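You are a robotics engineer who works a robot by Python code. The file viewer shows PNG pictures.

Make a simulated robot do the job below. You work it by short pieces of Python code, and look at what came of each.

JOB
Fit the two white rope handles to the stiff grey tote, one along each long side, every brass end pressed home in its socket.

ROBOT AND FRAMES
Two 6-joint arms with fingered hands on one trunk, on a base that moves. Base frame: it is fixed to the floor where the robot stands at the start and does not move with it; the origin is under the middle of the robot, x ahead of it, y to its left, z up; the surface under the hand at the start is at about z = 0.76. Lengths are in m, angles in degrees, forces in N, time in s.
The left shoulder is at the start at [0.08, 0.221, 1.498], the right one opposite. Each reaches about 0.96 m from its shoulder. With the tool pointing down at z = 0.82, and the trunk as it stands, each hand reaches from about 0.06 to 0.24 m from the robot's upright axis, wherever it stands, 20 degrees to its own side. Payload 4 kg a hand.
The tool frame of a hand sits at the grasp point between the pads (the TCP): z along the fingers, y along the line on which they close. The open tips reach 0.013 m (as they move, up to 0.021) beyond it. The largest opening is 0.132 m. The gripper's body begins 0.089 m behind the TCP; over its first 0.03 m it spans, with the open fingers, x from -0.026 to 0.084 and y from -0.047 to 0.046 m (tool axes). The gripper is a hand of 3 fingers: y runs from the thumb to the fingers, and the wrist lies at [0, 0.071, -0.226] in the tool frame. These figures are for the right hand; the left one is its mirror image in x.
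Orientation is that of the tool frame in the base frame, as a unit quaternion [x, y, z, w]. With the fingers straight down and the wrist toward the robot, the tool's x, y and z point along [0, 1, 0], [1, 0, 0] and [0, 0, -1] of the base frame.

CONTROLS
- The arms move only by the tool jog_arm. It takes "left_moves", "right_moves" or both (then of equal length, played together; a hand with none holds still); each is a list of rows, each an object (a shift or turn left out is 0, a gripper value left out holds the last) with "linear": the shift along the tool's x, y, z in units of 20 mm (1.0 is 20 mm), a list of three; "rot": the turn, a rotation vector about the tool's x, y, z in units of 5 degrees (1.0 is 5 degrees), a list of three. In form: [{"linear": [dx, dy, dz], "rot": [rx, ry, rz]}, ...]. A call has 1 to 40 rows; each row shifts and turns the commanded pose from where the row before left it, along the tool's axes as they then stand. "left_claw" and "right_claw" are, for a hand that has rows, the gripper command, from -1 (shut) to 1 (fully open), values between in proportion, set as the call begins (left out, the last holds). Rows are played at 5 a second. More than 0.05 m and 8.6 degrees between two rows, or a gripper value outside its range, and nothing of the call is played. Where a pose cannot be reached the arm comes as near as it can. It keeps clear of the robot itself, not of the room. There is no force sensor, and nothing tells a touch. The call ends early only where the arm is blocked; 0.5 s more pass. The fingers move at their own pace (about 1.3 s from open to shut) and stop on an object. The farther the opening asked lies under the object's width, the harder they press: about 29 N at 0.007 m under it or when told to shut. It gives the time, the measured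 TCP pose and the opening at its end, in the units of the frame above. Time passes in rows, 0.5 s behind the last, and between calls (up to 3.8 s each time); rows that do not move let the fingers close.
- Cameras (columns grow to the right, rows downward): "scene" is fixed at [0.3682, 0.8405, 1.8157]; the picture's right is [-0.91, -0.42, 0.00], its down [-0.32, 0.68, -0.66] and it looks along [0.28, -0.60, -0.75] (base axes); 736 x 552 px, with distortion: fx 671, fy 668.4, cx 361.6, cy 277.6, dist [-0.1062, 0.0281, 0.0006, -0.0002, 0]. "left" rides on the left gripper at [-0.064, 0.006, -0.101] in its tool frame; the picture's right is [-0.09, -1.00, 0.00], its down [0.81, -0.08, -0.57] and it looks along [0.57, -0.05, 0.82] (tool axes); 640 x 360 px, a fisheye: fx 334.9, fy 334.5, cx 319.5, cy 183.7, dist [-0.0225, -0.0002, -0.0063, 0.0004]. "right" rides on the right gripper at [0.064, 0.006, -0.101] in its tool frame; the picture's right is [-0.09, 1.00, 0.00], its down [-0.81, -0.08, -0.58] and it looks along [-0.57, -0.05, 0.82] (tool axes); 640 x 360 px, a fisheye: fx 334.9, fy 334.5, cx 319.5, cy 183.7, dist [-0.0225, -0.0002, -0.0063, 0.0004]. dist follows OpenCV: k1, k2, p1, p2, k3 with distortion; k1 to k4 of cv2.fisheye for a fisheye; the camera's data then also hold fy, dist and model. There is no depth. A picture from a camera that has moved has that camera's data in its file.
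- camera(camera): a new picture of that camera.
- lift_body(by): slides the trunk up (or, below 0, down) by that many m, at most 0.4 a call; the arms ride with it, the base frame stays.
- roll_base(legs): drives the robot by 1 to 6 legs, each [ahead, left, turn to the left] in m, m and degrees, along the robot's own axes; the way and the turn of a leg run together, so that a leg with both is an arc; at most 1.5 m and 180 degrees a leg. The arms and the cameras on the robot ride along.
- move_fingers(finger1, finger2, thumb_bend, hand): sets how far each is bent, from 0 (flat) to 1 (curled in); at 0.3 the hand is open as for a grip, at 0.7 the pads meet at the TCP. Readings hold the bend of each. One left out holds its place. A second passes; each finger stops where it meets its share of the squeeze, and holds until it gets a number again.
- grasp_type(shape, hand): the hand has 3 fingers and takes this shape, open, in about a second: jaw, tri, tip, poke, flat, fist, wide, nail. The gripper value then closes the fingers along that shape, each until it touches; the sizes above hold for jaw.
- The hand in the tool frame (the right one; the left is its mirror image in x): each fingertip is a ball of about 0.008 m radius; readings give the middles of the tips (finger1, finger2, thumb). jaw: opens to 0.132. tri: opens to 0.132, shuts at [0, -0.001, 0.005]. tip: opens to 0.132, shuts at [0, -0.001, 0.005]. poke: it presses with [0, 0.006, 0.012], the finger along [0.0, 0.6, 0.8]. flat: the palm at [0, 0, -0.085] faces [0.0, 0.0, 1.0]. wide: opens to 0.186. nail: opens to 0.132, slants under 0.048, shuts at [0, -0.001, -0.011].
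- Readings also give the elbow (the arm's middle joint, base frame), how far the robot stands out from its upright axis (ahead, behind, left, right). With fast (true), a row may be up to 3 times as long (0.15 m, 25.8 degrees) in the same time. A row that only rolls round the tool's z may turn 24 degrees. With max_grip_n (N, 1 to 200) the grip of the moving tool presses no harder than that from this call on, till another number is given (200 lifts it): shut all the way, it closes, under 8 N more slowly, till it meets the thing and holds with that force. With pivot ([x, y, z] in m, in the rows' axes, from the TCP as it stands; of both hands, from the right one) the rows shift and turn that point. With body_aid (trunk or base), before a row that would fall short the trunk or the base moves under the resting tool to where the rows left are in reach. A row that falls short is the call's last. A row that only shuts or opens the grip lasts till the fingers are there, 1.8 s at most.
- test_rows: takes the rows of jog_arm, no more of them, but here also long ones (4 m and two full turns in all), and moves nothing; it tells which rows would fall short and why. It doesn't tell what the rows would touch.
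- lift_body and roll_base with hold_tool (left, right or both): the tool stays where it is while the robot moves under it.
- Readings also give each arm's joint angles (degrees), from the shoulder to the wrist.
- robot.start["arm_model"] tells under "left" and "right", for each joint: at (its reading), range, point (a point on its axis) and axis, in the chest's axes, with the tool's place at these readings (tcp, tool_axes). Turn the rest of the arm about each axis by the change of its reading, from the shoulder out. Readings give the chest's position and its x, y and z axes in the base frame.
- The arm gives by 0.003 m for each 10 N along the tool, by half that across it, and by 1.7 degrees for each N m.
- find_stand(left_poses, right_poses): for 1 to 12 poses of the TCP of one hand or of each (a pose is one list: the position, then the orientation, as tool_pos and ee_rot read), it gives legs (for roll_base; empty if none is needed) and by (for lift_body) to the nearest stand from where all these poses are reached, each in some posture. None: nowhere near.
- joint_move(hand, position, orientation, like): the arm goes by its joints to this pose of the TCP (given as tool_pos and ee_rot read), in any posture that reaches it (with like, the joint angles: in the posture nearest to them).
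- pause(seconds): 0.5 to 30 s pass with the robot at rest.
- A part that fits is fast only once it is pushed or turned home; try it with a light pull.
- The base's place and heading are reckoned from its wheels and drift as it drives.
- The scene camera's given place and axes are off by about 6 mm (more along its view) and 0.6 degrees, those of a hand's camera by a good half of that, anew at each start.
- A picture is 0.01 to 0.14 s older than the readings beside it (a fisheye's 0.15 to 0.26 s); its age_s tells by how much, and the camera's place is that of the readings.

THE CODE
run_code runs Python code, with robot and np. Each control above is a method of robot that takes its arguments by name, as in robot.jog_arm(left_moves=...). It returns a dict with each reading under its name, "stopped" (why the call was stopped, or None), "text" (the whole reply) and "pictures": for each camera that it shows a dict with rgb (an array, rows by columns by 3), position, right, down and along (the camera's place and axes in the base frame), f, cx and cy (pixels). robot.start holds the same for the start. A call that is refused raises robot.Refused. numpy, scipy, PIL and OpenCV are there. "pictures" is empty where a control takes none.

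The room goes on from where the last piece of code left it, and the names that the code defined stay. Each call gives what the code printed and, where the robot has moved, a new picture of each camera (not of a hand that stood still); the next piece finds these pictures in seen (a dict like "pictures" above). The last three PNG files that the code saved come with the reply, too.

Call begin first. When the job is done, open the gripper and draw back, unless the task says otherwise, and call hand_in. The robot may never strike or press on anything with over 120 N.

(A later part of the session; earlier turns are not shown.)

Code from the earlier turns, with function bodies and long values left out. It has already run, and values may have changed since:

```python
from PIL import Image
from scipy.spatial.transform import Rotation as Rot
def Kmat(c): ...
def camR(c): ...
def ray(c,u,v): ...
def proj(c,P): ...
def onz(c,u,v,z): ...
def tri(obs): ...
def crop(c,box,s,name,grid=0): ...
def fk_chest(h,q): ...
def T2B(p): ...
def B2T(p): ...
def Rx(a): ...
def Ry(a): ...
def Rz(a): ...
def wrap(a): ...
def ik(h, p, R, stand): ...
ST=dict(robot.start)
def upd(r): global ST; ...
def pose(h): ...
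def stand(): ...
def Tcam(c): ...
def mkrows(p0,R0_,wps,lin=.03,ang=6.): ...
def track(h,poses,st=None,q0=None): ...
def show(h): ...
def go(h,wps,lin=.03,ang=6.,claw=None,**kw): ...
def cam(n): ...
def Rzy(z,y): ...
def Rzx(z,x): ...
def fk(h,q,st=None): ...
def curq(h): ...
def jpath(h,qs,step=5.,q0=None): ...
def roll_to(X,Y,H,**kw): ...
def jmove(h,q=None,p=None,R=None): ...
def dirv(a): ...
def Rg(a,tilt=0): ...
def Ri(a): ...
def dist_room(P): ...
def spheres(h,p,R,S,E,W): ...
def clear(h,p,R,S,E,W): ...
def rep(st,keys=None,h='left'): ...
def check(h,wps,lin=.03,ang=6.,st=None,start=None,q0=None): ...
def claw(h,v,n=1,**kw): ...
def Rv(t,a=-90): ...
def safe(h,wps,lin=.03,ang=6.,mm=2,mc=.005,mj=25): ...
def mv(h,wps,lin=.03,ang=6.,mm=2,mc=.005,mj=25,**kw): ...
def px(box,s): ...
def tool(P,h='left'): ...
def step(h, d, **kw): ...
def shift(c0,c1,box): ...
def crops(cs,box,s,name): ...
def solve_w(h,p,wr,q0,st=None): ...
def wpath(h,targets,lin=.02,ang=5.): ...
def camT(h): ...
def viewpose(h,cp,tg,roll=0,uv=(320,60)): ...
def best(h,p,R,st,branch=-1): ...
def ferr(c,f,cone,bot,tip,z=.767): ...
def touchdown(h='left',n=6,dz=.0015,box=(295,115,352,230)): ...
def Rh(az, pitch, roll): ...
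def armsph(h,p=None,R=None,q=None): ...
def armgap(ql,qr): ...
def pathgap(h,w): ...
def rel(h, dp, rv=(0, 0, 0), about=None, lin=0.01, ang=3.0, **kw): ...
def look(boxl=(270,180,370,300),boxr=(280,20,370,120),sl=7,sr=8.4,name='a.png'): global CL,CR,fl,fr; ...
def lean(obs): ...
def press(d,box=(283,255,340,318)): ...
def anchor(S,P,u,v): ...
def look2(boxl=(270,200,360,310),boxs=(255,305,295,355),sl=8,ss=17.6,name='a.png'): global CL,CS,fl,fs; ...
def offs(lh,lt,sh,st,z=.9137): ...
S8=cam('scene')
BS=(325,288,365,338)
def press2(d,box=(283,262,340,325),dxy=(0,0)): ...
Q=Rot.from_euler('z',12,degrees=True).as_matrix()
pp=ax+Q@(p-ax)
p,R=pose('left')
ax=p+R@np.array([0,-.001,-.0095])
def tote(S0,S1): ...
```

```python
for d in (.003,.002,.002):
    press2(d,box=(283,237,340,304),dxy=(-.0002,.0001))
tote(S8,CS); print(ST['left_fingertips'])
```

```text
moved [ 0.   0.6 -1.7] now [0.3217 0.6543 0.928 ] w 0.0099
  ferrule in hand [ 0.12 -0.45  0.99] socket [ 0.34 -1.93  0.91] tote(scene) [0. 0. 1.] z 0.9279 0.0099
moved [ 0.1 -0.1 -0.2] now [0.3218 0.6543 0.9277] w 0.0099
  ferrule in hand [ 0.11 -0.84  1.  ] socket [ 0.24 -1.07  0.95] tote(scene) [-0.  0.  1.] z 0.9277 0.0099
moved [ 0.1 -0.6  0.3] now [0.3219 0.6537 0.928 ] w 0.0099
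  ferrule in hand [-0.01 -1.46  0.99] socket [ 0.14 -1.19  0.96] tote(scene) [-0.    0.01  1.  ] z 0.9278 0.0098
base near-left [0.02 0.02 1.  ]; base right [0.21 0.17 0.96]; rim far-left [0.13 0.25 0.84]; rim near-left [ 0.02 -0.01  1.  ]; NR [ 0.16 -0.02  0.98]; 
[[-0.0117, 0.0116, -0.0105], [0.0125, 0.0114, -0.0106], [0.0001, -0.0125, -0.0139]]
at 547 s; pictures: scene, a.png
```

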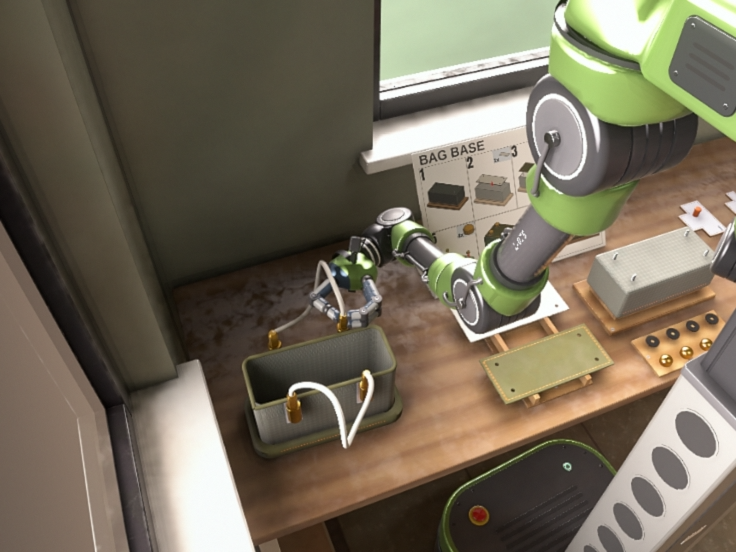

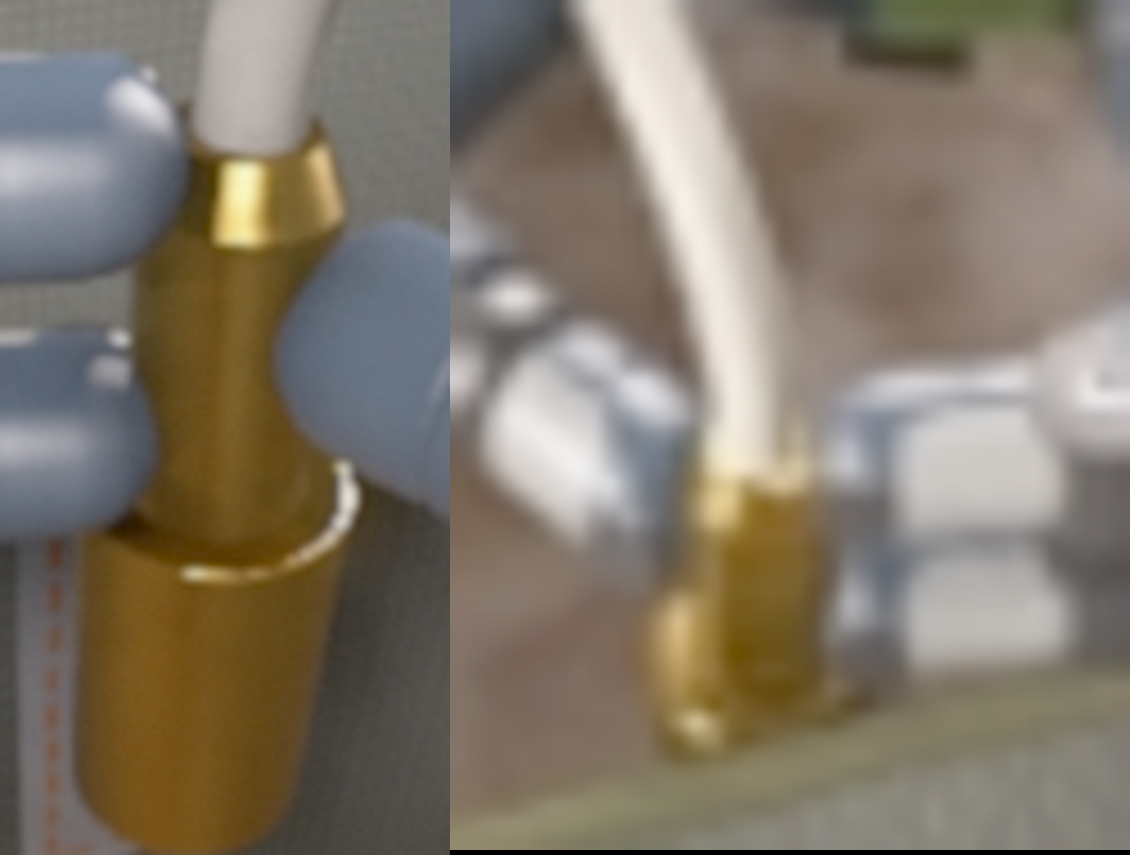

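```python
step('left',[.002,-.001,.0075],lin=.003)
claw('left',-1,2,max_grip_n=5)
look2((270,110,370,300),BS,4.5,17); Va=CL; tote(S8,CS)
step('left',[0,0,.004],lin=.001); look2((270,110,370,300),BS,4.5,17)
print('ferrule',shift(Va,CL,(312,140,345,170)),'socket',shift(Va,CL,(283,240,340,304))); tote(S8,CS)
crops([Va,CL],(270,110,370,310),5,'v3.png')
```

```text
moved [ 0.3 -0.   0.5] now [0.3224 0.6538 0.9283] rot [-0.29  0.21 -0.26] w 0.0096 [[-0.0117, 0.0116, -0.0105], [0.0125, 0.0114, -0.0106], [0.0001, -0.0125, -0.0139]]
-1 w 0.0091 [[-0.0119, 0.0129, -0.011], [0.0117, 0.0127, -0.0105], [0.0004, -0.0125, -0.0132]] [0.72, 0.72, 0.55]
base near-left [-0.01  0.01  1.  ]; base right [0.2  0.15 0.96]; rim far-left [0.11 0.24 0.84]; rim near-left [ 0.   -0.01  1.  ]; NR [ 0.15 -0.02  0.98]; 
moved [-1.2 -2.   2.7] now [0.321  0.6526 0.9316] rot [ 0.05 -0.06  0.05] w 0.0096 [[-0.0119, 0.0129, -0.011], [0.0126, 0.0137, -0.01], [-0.0002, -0.0129, -0.0126]]
ferrule [-0.94  1.65  0.99] socket [-0.35  2.03  0.96]
base near-left [0.01 0.05 1.  ]; base right [0.23 0.21 0.96]; rim far-left [0.16 0.47 0.83]; rim near-left [0.07 0.44 0.98]; NR [0.44 0.78 0.95];
at 551 s; pictures: scene, a.png, v3.png
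```

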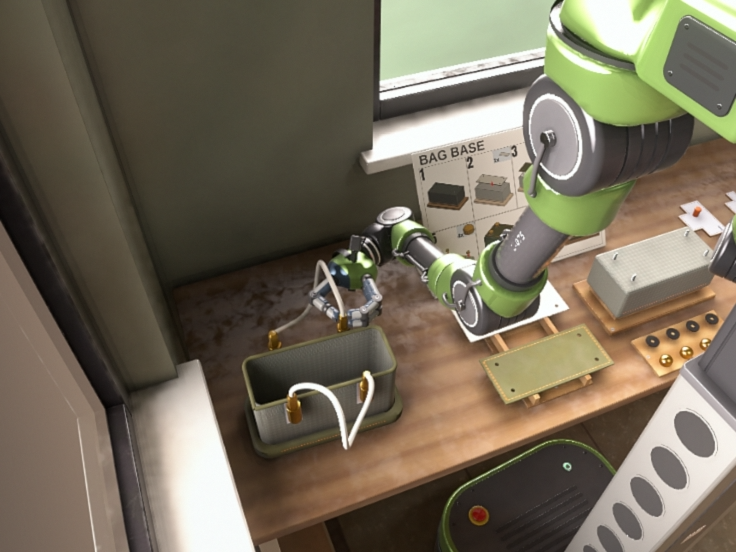

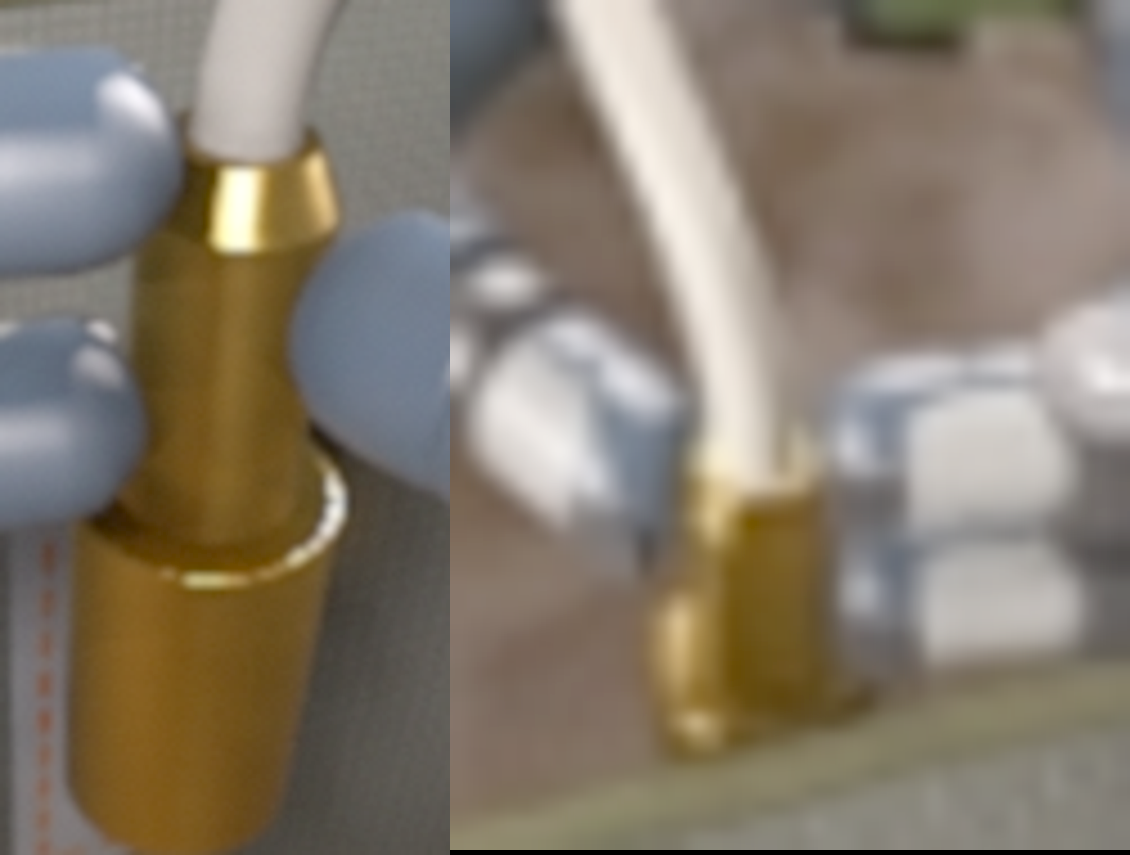

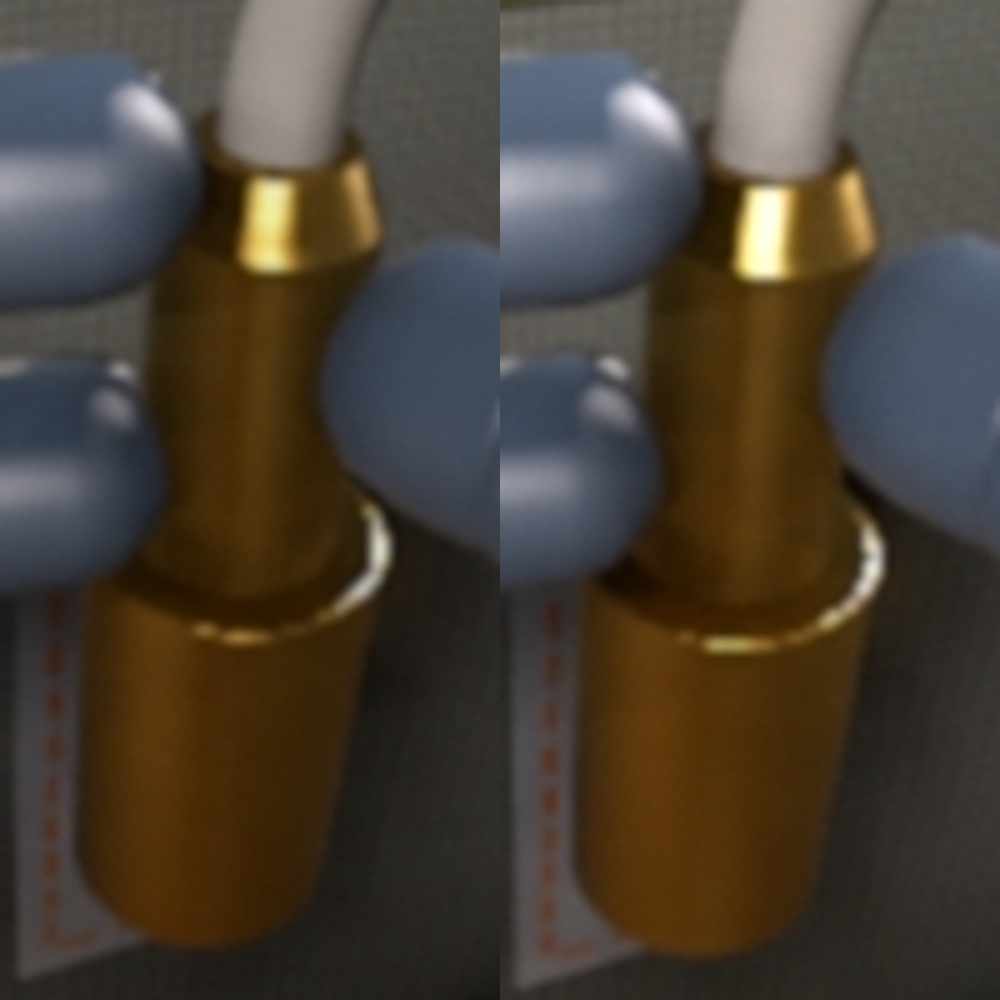

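```python
step('left',[.0005,.0005,-.002],lin=.001)
claw('left',-.72,1)
step('left',[0,0,.007],lin=.003)
claw('left',-.55,1)
p,R=pose('left'); d=-R[:,2]*.022*np.array([1,1,0]); assert safe('left',[(p+d,R)])
step('left',d,lin=.008)
look2((260,100,400,300),(315,280,375,340),5.5,16); show('left'); tote(S8,CS); V9=CL
```

```text
moved [ 1.1  0.7 -2.1] now [0.3224 0.6533 0.9295] rot [0. 0. 0.] w 0.0096 [[-0.0119, 0.0129, -0.011], [0.0126, 0.0137, -0.01], [-0.0002, -0.0129, -0.0126]]
-0.72 w 0.0178 [[-0.012, 0.017, -0.0101], [0.0119, 0.0173, -0.0114], [-0.0002, -0.0177, -0.0122]] [0.7, 0.7, 0.5]
moved [-1.1  0.3  6.7] now [0.3207 0.6542 0.936 ] rot [0. 0. 0.] w 0.0178 [[-0.012, 0.017, -0.0101], [0.0119, 0.0173, -0.0114], [-0.0002, -0.0177, -0.0122]]
-0.55 w 0.0283 [[-0.0119, 0.0228, -0.0098], [0.0122, 0.022, -0.0116], [-0.0002, -0.0239, -0.0123]] [0.66, 0.66, 0.48]
ok rows 1 margin 6.4 jump 5.7 (0.008, 'wrist-sign') end q [ -5.  14.   0.  55.  97. 109.  22.]
moved [20.3 -9.8 -1.8] now [0.3411 0.6445 0.9342] rot [0. 0. 0.] w 0.029 [[-0.0119, 0.0228, -0.0098], [0.0121, 0.0232, -0.0109], [-0.0002, -0.0239, -0.0123]]
left p [0.3412 0.6445 0.9342] x [ 0.01   0.001 -1.   ] z [-0.881  0.472 -0.008] w 0.029 q [-5.4, 13.7, 0.0, 56.1, 97.5, 109.1, 22.2]
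base near-left [-0.01  0.06  1.  ]; base right [0.2  0.16 0.97]; rim far-left [0.09 0.33 0.84]; rim near-left [-0.01  0.01  1.  ]; NR [0.16 0.09 0.98];
at 557 s; pictures: scene, left, a.png
```

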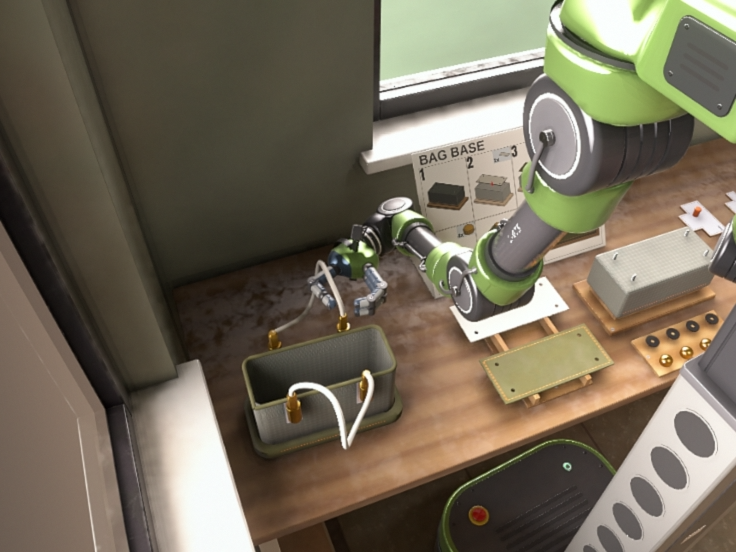

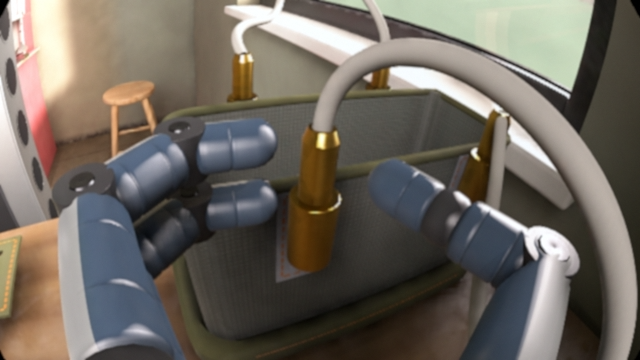

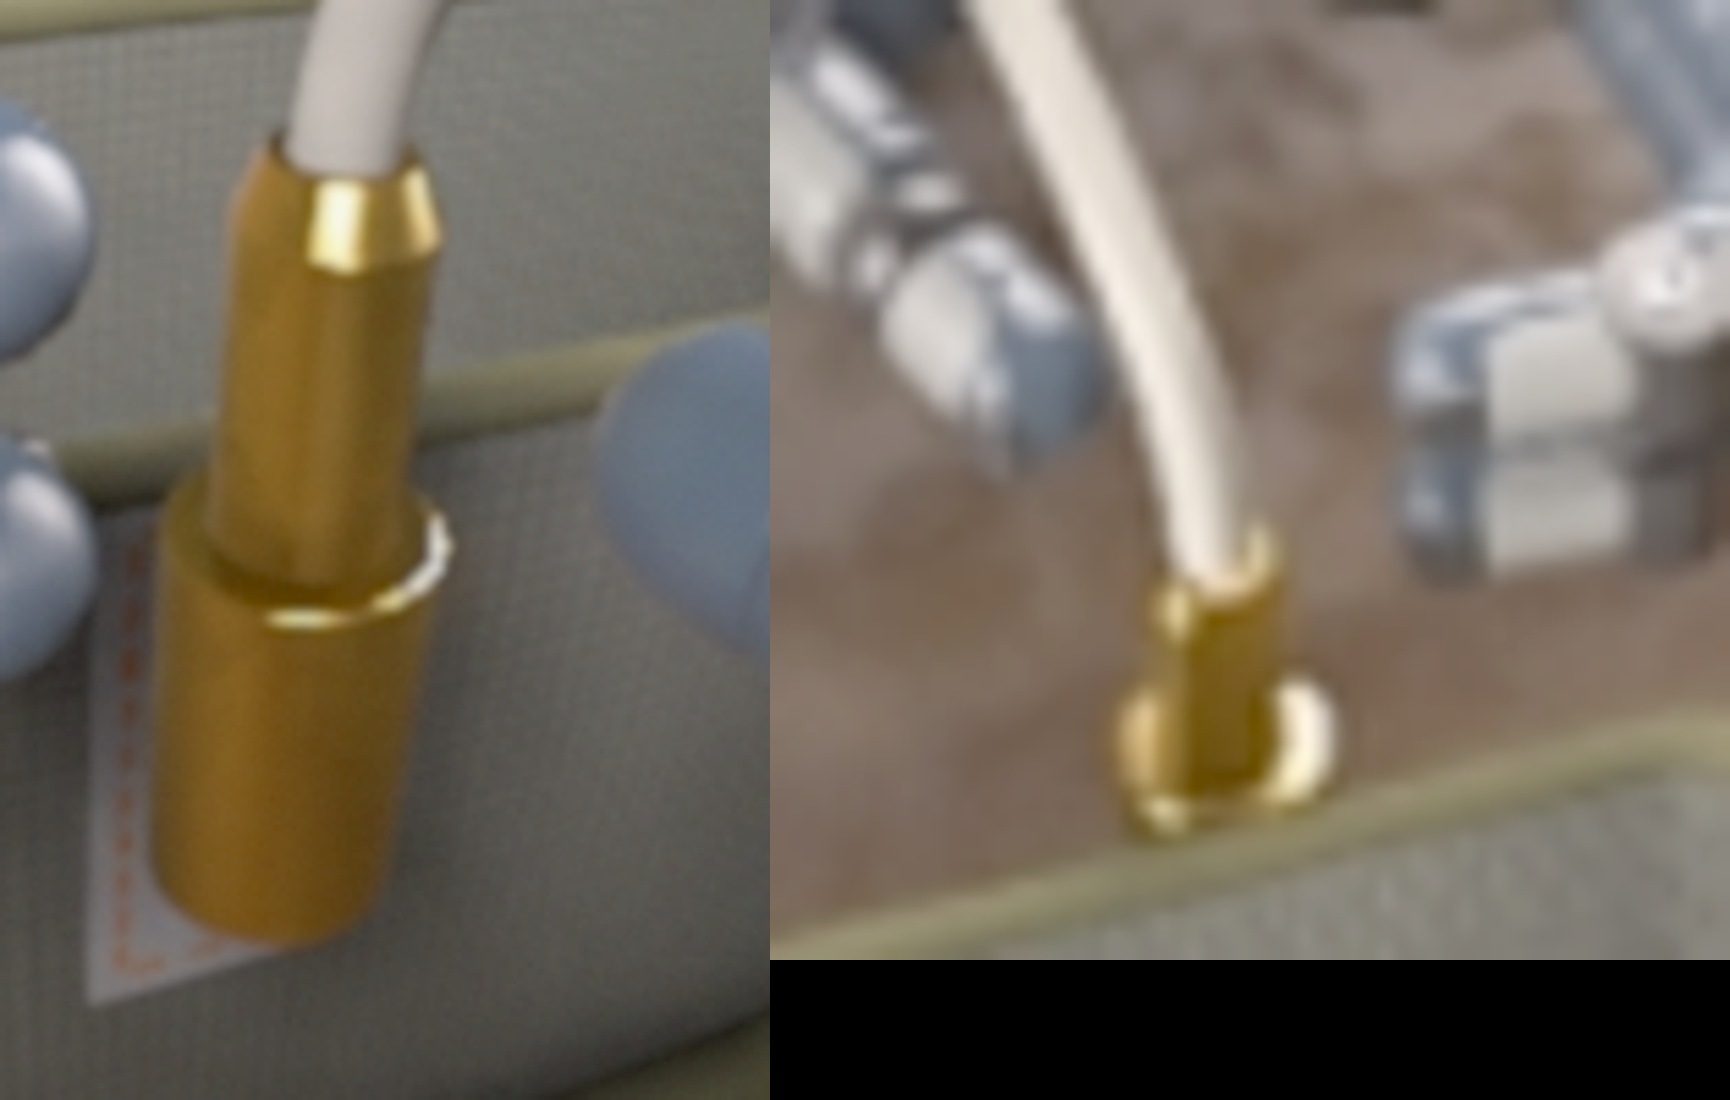

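```python
S9=CS
crop(S9,(255,235,405,355),8,'s.png',10); crop(V9,(280,10,640,360),3,'v3.png',20)
```

```text
at 557 s; pictures: s.png, v3.png
```

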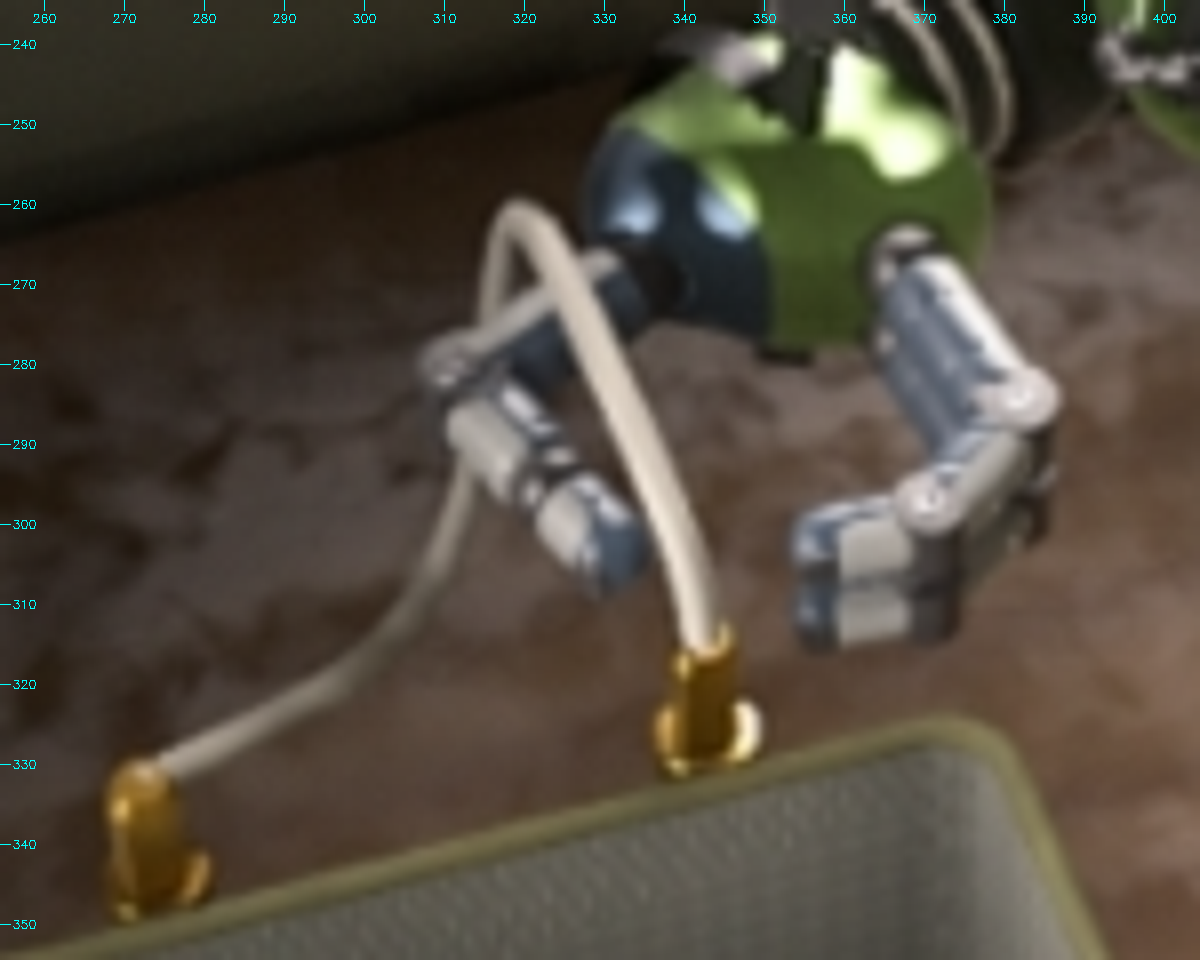

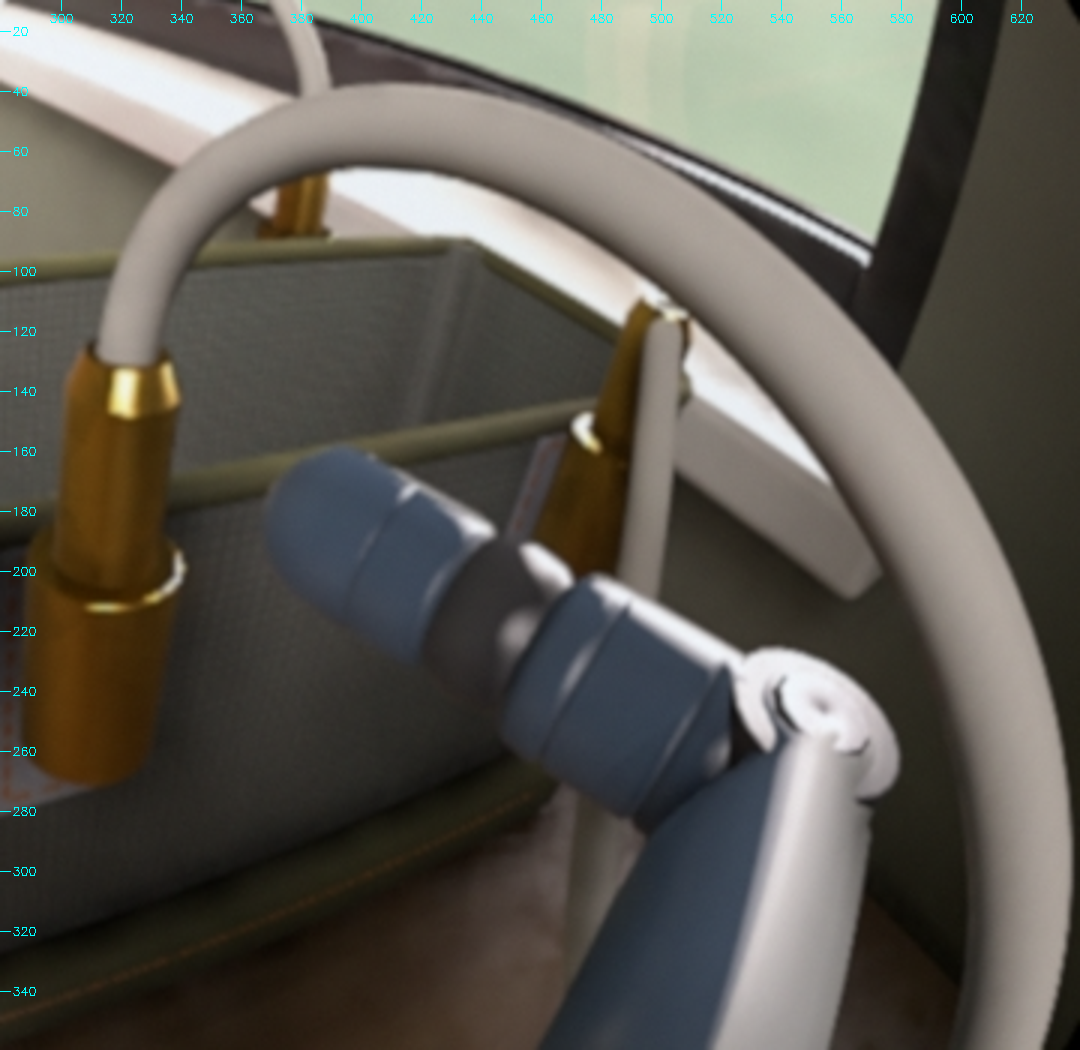

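```python
Sa=anchor(S9,[.3300,.6496,.9137],342.5,325.3)
sp=np.array([(342.3,314),(340,303),(336,293),(331.5,283),(327,273),(323.5,265.5),(319.5,261.5),(317,265),(315.5,274),(314,285),(312.5,295),(309,306),(303,315),(296,320.5),(285,326),(275,331)])
t=np.linspace(0,len(sp)-1,300); spi=np.c_[np.interp(t,range(len(sp)),sp[:,0]),np.interp(t,range(len(sp)),sp[:,1])]
lp=[(323,126),(331,93),(352,68),(385,54),(420,51),(470,65),(520,100),(565,155),(598,215),(617,280),(617,340),(478,310),(493,200),(499,125)]
rope=[]
for u,v in lp:
    res=[]
    for k,(a,b) in enumerate(spi):
        P_,e=tri([(V9,u,v),(Sa,a,b)]); res.append((np.linalg.norm(e[0]),k,P_))
    e=np.array([r[0] for r in res]); idx=[i for i in range(1,299) if e[i]<=e[i-1] and e[i]<=e[i+1] and e[i]<25]
    print((u,v),[(i,round(e[i],1),np.round(res[i][2],3).tolist()) for i in idx])
p,R=pose('left')
for n,(u,v),(a,b) in (('thumb knuckle',(553,246),(310.5,280)),('thumb tip',(390,185),(331,303))):
    P_,e=tri([(V9,u,v),(Sa,a,b)]); print(n,P_,e,tool(P_))
```

```text
off mm [5.9 1.  4. ]
(323, 126) [(1, np.float64(0.1), [0.33, 0.649, 0.946])]
(331, 93) [(10, np.float64(0.2), [0.33, 0.651, 0.96])]
(352, 68) [(27, np.float64(0.1), [0.34, 0.651, 0.972])]
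(385, 54) [(45, np.float64(0.4), [0.354, 0.653, 0.981])]
(420, 51) [(58, np.float64(0.7), [0.365, 0.654, 0.985]), (220, np.float64(16.2), [0.332, 0.698, 0.978]), (222, np.float64(16.1), [0.331, 0.7, 0.978]), (224, np.float64(16.0), [0.33, 0.701, 0.978]), (225, np.float64(16.0), [0.329, 0.702, 0.977]), (227, np.float64(15.9), [0.328, 0.703, 0.977]), (229, np.float64(15.8), [0.327, 0.704, 0.977]), (230, np.float64(15.8), [0.326, 0.705, 0.977]), (232, np.float64(15.7), [0.325, 0.706, 0.976]), (234, np.float64(15.6), [0.324, 0.708, 0.976]), (235, np.float64(15.6), [0.323, 0.708, 0.976]), (237, np.float64(15.5), [0.322, 0.71, 0.976]), (238, np.float64(15.5), [0.321, 0.71, 0.976]), (239, np.float64(15.5), [0.32, 0.711, 0.975])]
(470, 65) [(74, np.float64(0.7), [0.382, 0.654, 0.987]), (202, np.float64(0.0), [0.356, 0.691, 0.979]), (221, np.float64(7.0), [0.344, 0.704, 0.975]), (222, np.float64(7.0), [0.343, 0.705, 0.975]), (224, np.float64(7.1), [0.342, 0.706, 0.974]), (226, np.float64(7.2), [0.341, 0.708, 0.974]), (227, np.float64(7.2), [0.34, 0.708, 0.974]), (229, np.float64(7.3), [0.339, 0.71, 0.973]), (231, np.float64(7.4), [0.338, 0.711, 0.973]), (232, np.float64(7.4), [0.338, 0.712, 0.973]), (234, np.float64(7.5), [0.337, 0.713, 0.972]), (235, np.float64(7.5), [0.336, 0.714, 0.972]), (237, np.float64(7.6), [0.335, 0.716, 0.972]), (269, np.float64(0.0), [0.323, 0.738, 0.969])]
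(520, 100) [(86, np.float64(0.7), [0.397, 0.654, 0.985]), (172, np.float64(0.3), [0.386, 0.677, 0.979])]
(565, 155) [(97, np.float64(0.8), [0.41, 0.653, 0.98]), (98, np.float64(0.8), [0.411, 0.653, 0.981]), (156, np.float64(0.0), [0.407, 0.669, 0.975])]
(598, 215) [(108, np.float64(0.5), [0.422, 0.653, 0.975]), (144, np.float64(0.3), [0.422, 0.663, 0.971])]
(617, 280) [(117, np.float64(0.4), [0.434, 0.653, 0.968]), (126, np.float64(0.0), [0.434, 0.655, 0.966])]
(617, 340) [(120, np.float64(1.4), [0.443, 0.651, 0.959])]
(478, 310) [(70, np.float64(0.1), [0.414, 0.644, 0.944]), (216, np.float64(0.2), [0.404, 0.685, 0.9]), (217, np.float64(0.2), [0.404, 0.686, 0.899]), (222, np.float64(1.2), [0.403, 0.689, 0.895]), (224, np.float64(1.3), [0.402, 0.69, 0.893]), (226, np.float64(1.4), [0.402, 0.692, 0.892]), (227, np.float64(1.4), [0.402, 0.692, 0.891]), (229, np.float64(1.5), [0.402, 0.694, 0.89]), (231, np.float64(1.6), [0.401, 0.695, 0.888]), (233, np.float64(1.7), [0.401, 0.696, 0.887]), (234, np.float64(1.7), [0.401, 0.697, 0.886]), (236, np.float64(1.8), [0.4, 0.698, 0.884]), (237, np.float64(1.8), [0.4, 0.699, 0.884]), (248, np.float64(0.0), [0.399, 0.706, 0.877])]
(493, 200) [(75, np.float64(0.9), [0.402, 0.649, 0.965]), (198, np.float64(0.3), [0.388, 0.682, 0.944]), (199, np.float64(0.3), [0.387, 0.683, 0.944]), (221, np.float64(9.5), [0.378, 0.697, 0.932]), (223, np.float64(9.6), [0.377, 0.698, 0.931]), (224, np.float64(9.6), [0.377, 0.699, 0.931]), (226, np.float64(9.7), [0.376, 0.7, 0.93]), (228, np.float64(9.8), [0.375, 0.702, 0.929]), (230, np.float64(9.9), [0.375, 0.703, 0.928]), (232, np.float64(10.0), [0.374, 0.704, 0.927]), (233, np.float64(10.0), [0.374, 0.705, 0.927]), (235, np.float64(10.1), [0.373, 0.707, 0.926]), (237, np.float64(10.2), [0.372, 0.708, 0.925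]), (238, np.float64(10.2), [0.372, 0.709, 0.924]), (274, np.float64(0.1), [0.365, 0.736, 0.912])]
(499, 125) [(78, np.float64(0.7), [0.395, 0.652, 0.978]), (188, np.float64(0.2), [0.379, 0.682, 0.967]), (221, np.float64(16.3), [0.362, 0.702, 0.956]), (223, np.float64(16.4), [0.362, 0.704, 0.955]), (225, np.float64(16.5), [0.361, 0.705, 0.955]), (226, np.float64(16.5), [0.36, 0.706, 0.955]), (228, np.float64(16.6), [0.359, 0.707, 0.954]), (230, np.float64(16.7), [0.359, 0.709, 0.953]), (232, np.float64(16.8), [0.358, 0.71, 0.953]), (233, np.float64(16.8), [0.357, 0.711, 0.952]), (235, np.float64(16.9), [0.356, 0.712, 0.952]), (236, np.float64(16.9), [0.356, 0.713, 0.952]), (296, np.float64(0.1), [0.339, 0.76, 0.94]), (297, np.float64(0.1), [0.339, 0.761, 0.94])]
thumb knuckle [0.4149 0.6767 0.9494] [array([ 1.6, -0.1]), array([0.2, 0.2])] [-14.4725 -63.2532 -49.9333]
thumb tip [0.3627 0.6579 0.9394] [array([ 0.4, -0. ]), array([0.1, 0. ])] [ -4.9829 -21.9458 -12.6924]
at 557 s; pictures: none, as the robot has not moved
```

```python
p,R=pose('left')
W1=[([.345,.628,.936],Ri(140)),([.355,.595,.938],Ri(125))]
rows,poses=mkrows(p,R,W1,.01,3.); t=track('left',poses)
print([clear('left',*Pp,*x[2:5]) for x,Pp in zip(t,poses)])
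print([np.round(pp+RR@np.array([0,-.063,-.05]),3).tolist() for pp,RR in poses])
mv('left',W1,lin=.01,ang=3.)
upd(robot.pause(seconds=.5)); S10=cam('scene'); tote(S8,S10); crop(S10,(235,225,435,385),6,'s.png',10)
```

```text
[(0.002, 'wrist-sign'), (0.001, 'wrist-sign'), (0.003, 'wrist-sign'), (0.008, 'wrist-sign'), (0.015, 'wrist-sign'), (0.022, 'wrist-sign'), (0.03, 'wrist-sign'), (0.038, 'wrist-sign'), (0.046, 'wrist-sign')]
[[0.417, 0.668, 0.935], [0.42, 0.66, 0.935], [0.422, 0.652, 0.936], [0.424, 0.644, 0.936], [0.427, 0.633, 0.936], [0.429, 0.623, 0.937], [0.431, 0.612, 0.937], [0.433, 0.601, 0.938], [0.435, 0.59, 0.938]]
NOT OK rows 9 margin 7.7 jump 2.2 (0.001, 'wrist-sign') end q [-22.   2.   0.  71.  93.  99.  17.]
Traceback (most recent call last):
  File "code157", line 6, in <module>
    mv('left',W1,lin=.01,ang=3.)
    ~~^^^^^^^^^^^^^^^^^^^^^^^^^^
  File "code16", line 10, in mv
    raise RuntimeError('not moved')
RuntimeError: not moved
at 557 s; pictures: none, as the robot has not moved
```

```python
def Rip(az,pitch): # Ri with the fingers pitched down
    R=Ri(az); return Rot.from_rotvec(np.radians(pitch)*np.cross([0,0,1],dirv(az))).as_matrix()@R
print(Rip(125,10)[:,2])
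p,R=pose('left')
W1=[([.339,.640,.937],Rip(147,4)),([.341,.625,.939],Rip(138,6)),([.352,.595,.942],Rip(125,10))]
rows,poses=mkrows(p,R,W1,.01,3.); t=track('left',poses)
print([clear('left',*Pp,*x[2:5]) for x,Pp in zip(t,poses)])
print([np.round(pp+RR@np.array([0,-.063,-.05]),3).tolist() for pp,RR in poses])
mv('left',W1,lin=.01,ang=3.)
upd(robot.pause(seconds=.5)); S10=cam('scene'); tote(S8,S10); crop(S10,(235,225,435,385),6,'s.png',10)
```

```text
[-0.5649  0.8067 -0.1736]
[(0.009, 'wrist-sign'), (0.014, 'wrist-sign'), (0.016, 'wrist-sign'), (0.02, 'wrist-sign'), (0.026, 'wrist-sign'), (0.033, 'wrist-sign'), (0.041, 'wrist-sign'), (0.049, 'wrist-sign'), (0.058, 'wrist-sign'), (0.066, 'wrist-sign'), (0.075, 'wrist-sign')]
[[0.415, 0.671, 0.938], [0.415, 0.666, 0.94], [0.417, 0.659, 0.941], [0.418, 0.652, 0.942], [0.419, 0.645, 0.943], [0.42, 0.639, 0.944], [0.423, 0.629, 0.945], [0.425, 0.619, 0.947], [0.428, 0.61, 0.948], [0.43, 0.6, 0.949], [0.432, 0.591, 0.951]]
ok rows 11 margin 7.9 jump 4.7 (0.009, 'wrist-sign') end q [-21.  -1.   0.  82.  99.  97.  17.]
err mm [ 1.  -1.   0.2] deg 0.08
left p [0.353  0.594  0.9422] x [ 0.1   -0.144 -0.985] z [-0.565  0.807 -0.175] w 0.029 q [-21.7, -1.4, 0.0, 82.8, 99.1, 98.2, 16.4]
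base near-left [-0.01  0.05  1.  ]; base right [0.31 0.27 0.83]; rim far-left [0.06 0.23 0.84]; rim near-left [-0.01  0.02  1.  ]; NR [0.2  0.1  0.98];
at 560 s; pictures: scene, left, s.png
```

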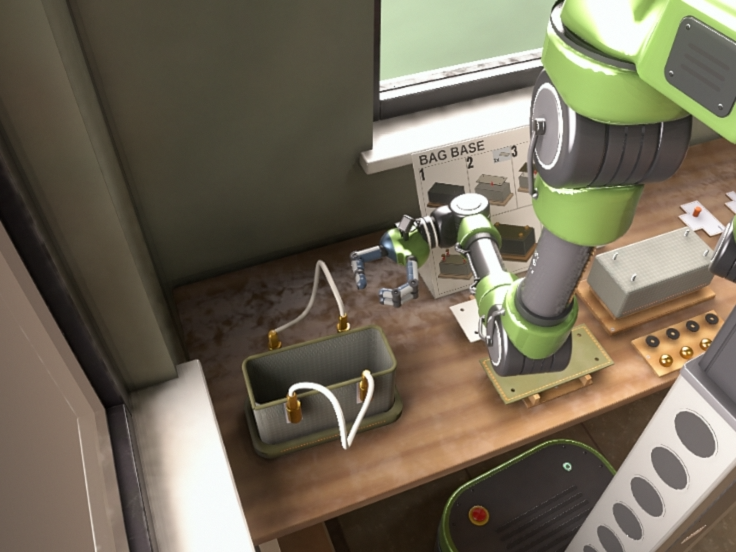

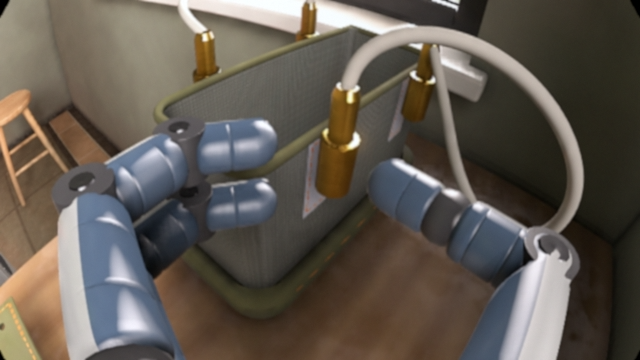

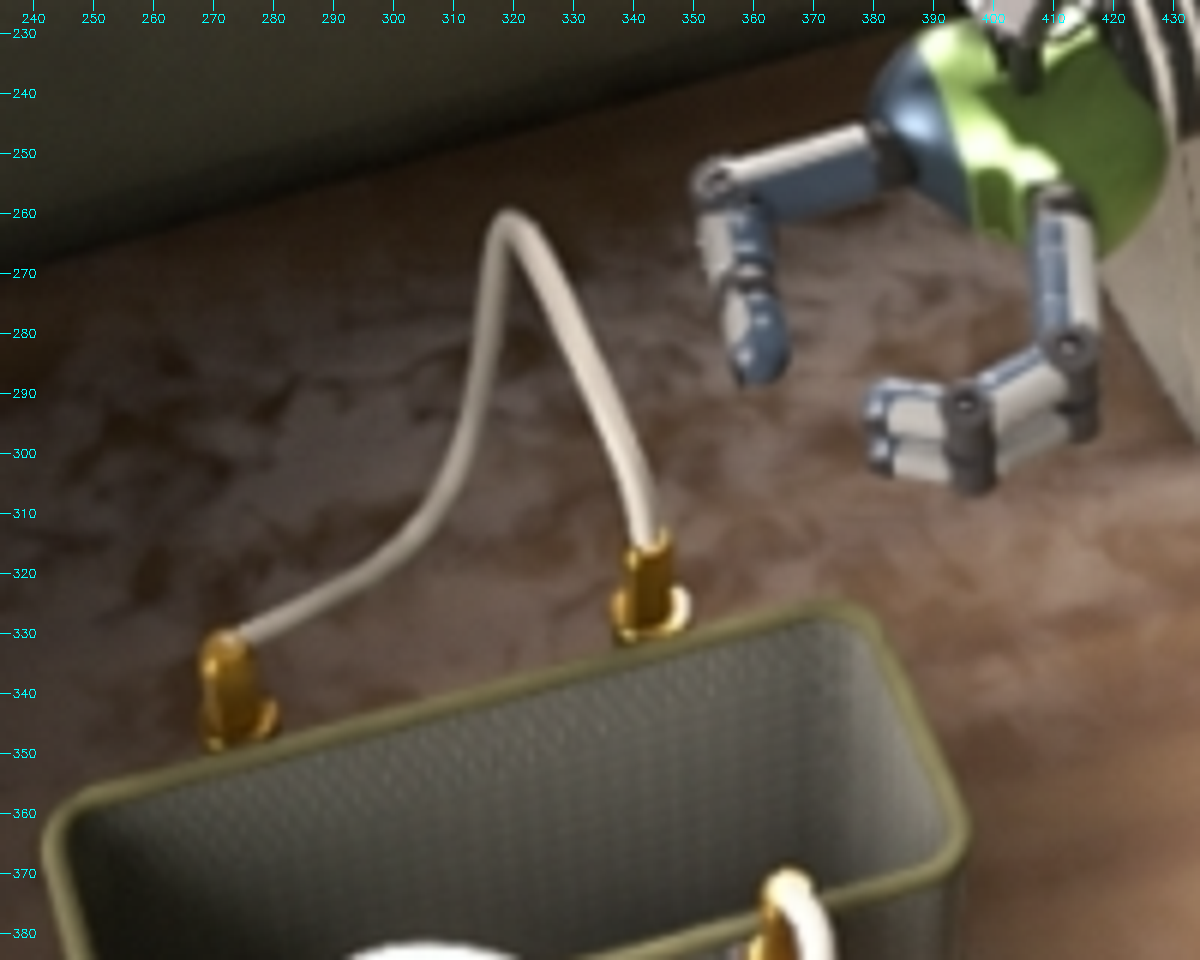

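```python
W2=[([.33,.565,.945],Rip(110,5)),([.275,.545,.935],Rip(92,0))]
mv('left',W2,lin=.015,ang=4.)
upd(robot.pause(seconds=.5)); V10=cam('left'); crop(V10,(180,10,480,170),4.5,'v3.png')
```

```text
ok rows 9 margin 17.9 jump 4.8 (0.063, 'wrist-plates') end q [-53. -22.   0.  93.  93.  97.  20.]
err mm [-2.7 -0.6  1.7] deg 0.23
left p [0.2723 0.5444 0.9367] x [-0.003 -0.    -1.   ] z [-0.033  0.999 -0.   ] w 0.029 q [-54.0, -22.6, 0.0, 93.3, 93.0, 98.6, 19.5]
at 563 s; pictures: scene, left, v3.png
```

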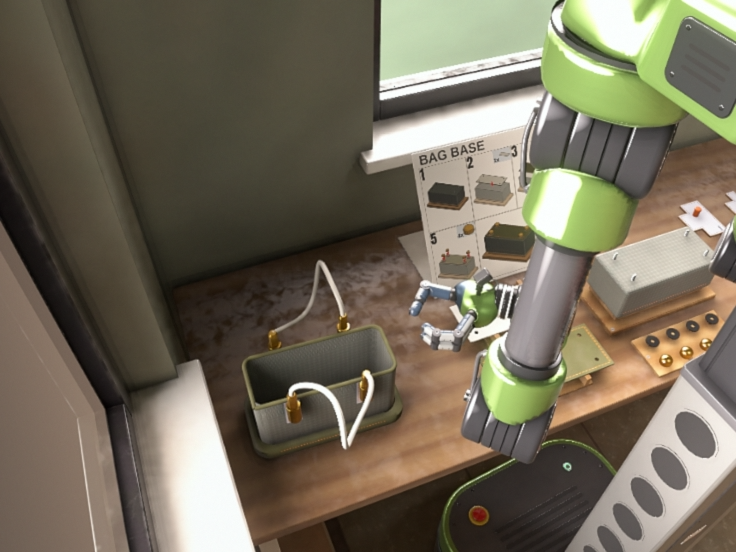

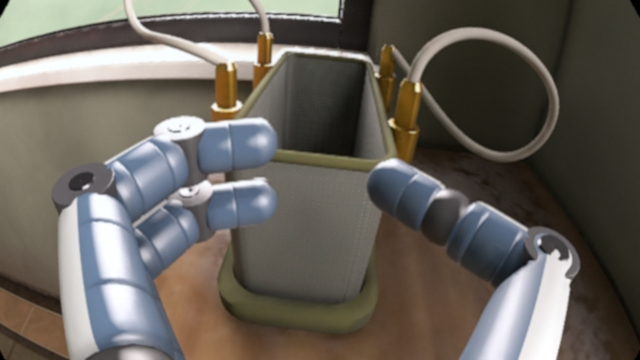

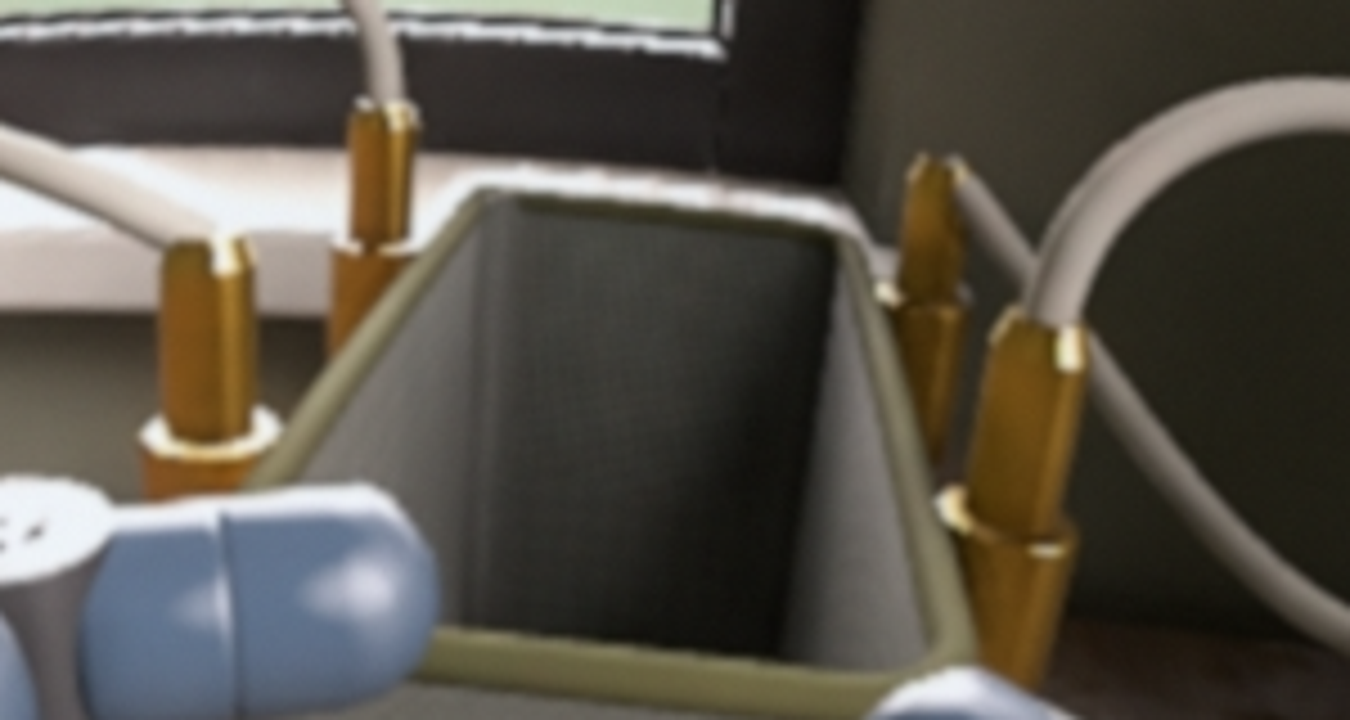

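```python
g=px((180,10),4.5)
for n,s,tp in (('NR',(210,430),(208,238)),('NL',(376,245),(384,103)),('FL',(924,292),(937,159)),('FR',(1008,521),(1049,318))):
    Ps=onz(V10,*g(*s),.9137); o,d=ray(V10,*g(*tp)); tt=((Ps-o)[:2]@d[:2])/(d[:2]@d[:2]); print(n,np.round(Ps,3),'height mm',round((o[2]+tt*d[2]-.9137)*1000,1))
ims=[np.array(Image.fromarray(V10['rgb']).crop(b).resize((400,800),Image.BICUBIC)) for b in ((208,52,246,128),(250,24,278,80),(372,36,400,92),(386,70,424,146))]
Image.fromarray((255*(np.hstack(ims)/255.)**.7).astype(np.uint8)).save('a.png')
```

```text
NR [0.208 0.65  0.914] height mm 30.3
NL [0.212 0.761 0.914] height mm 32.1
FL [0.333 0.768 0.914] height mm 30.8
FR [0.327 0.644 0.914] height mm 31.9
at 563 s; pictures: a.png
```

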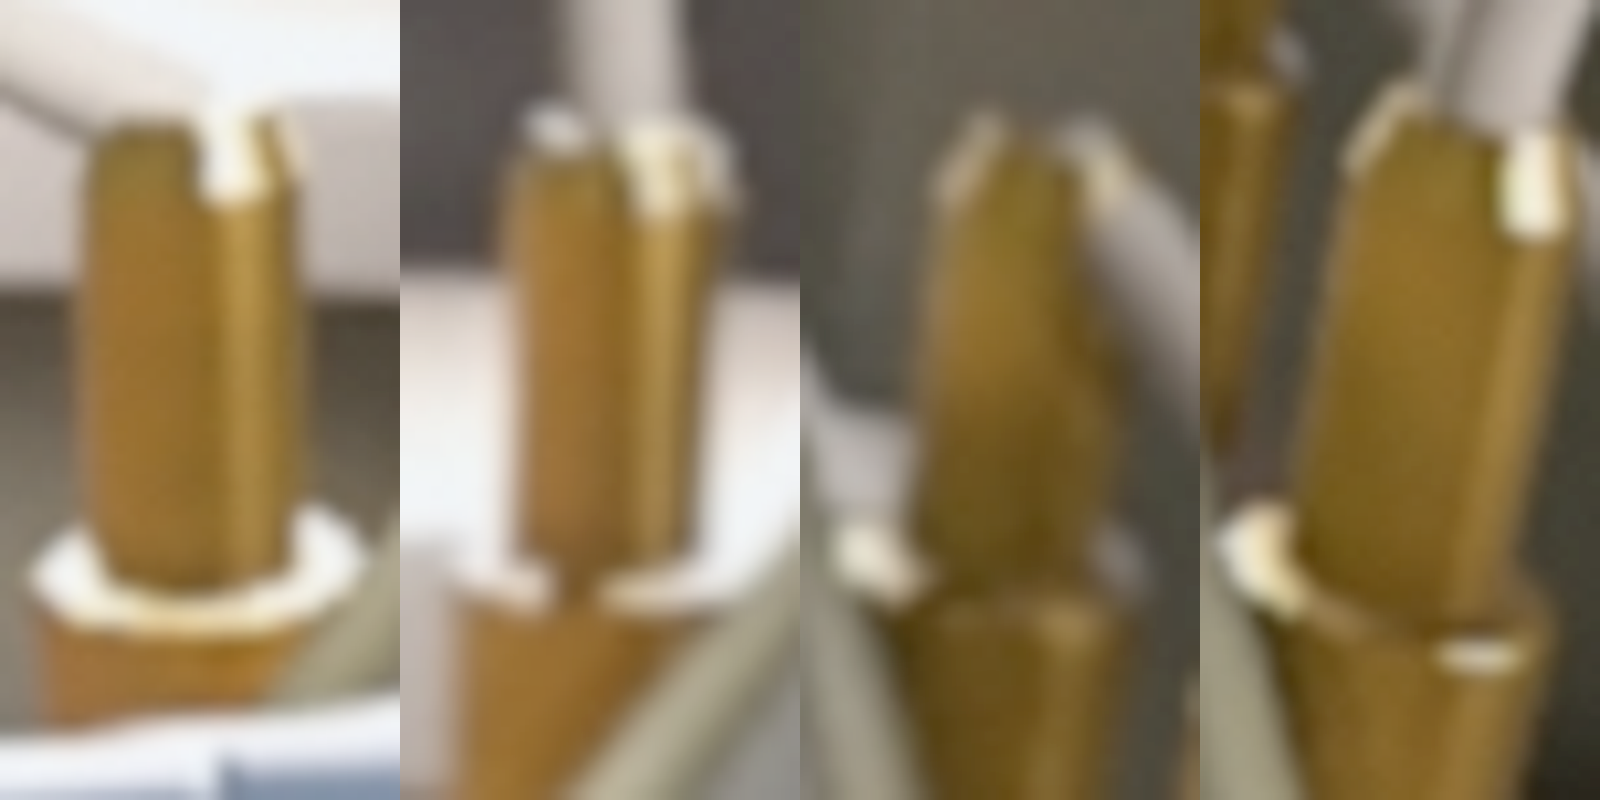

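```python
W3=[([.285,.535,1.02],Rip(98,5)),([.31,.51,1.17],Rip(105,15))]
mv('left',W3,lin=.025,ang=4.)
claw('left',1,2,max_grip_n=200); show('right'); claw('right',1,2)
upd(robot.pause(seconds=2)); SF=cam('scene')
s0=robot.start['pictures']['scene']['rgb']
Image.fromarray(np.vstack([s0[130:500],SF['rgb'][130:500]])).resize((1288,1295),Image.BICUBIC).save('a.png'); show('left'); show('right')
```

```text
ok rows 11 margin 8.5 jump 4.6 (0.066, 'elbow-handle') end q [-45.  -8.   0. 132.  93. 106. -22.]
err mm [ 2.2 -0.2 -1.3] deg 0.21
left p [0.3122 0.5098 1.1687] x [ 0.069 -0.251 -0.965] z [-0.247  0.933 -0.261] w 0.029 q [-45.8, -8.1, 0.0, 131.8, 92.7, 106.9, -21.9]
1 w 0.1317 [[-0.0121, 0.0744, 0.0068], [0.0122, 0.0741, 0.0051], [-0.0003, -0.0753, 0.005]] [0.29, 0.3, 0.22]
right p [ 0.4829 -0.3367  1.2587] x [0.512 0.762 0.395] z [ 0.693 -0.639  0.335] w 0.0399 q [60.4, -8.3, 0.0, 135.2, 30.5, -59.8, -0.7]
1 w 0.1311 [[0.012, 0.0744, 0.0052], [-0.0123, 0.0744, 0.0047], [0.0004, -0.0752, 0.0042]] [0.3, 0.3, 0.3]
left p [0.3121 0.51   1.1686] x [ 0.072 -0.251 -0.965] z [-0.244  0.934 -0.261] w 0.1317 q [-45.8, -8.1, 0.0, 131.7, 92.7, 106.8, -21.8]
right p [ 0.4829 -0.3367  1.2587] x [0.512 0.762 0.395] z [ 0.693 -0.639  0.335] w 0.1316 q [60.4, -8.3, 0.0, 135.2, 30.5, -59.8, -0.7]
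at 570 s; pictures: scene, right, left, a.png
```

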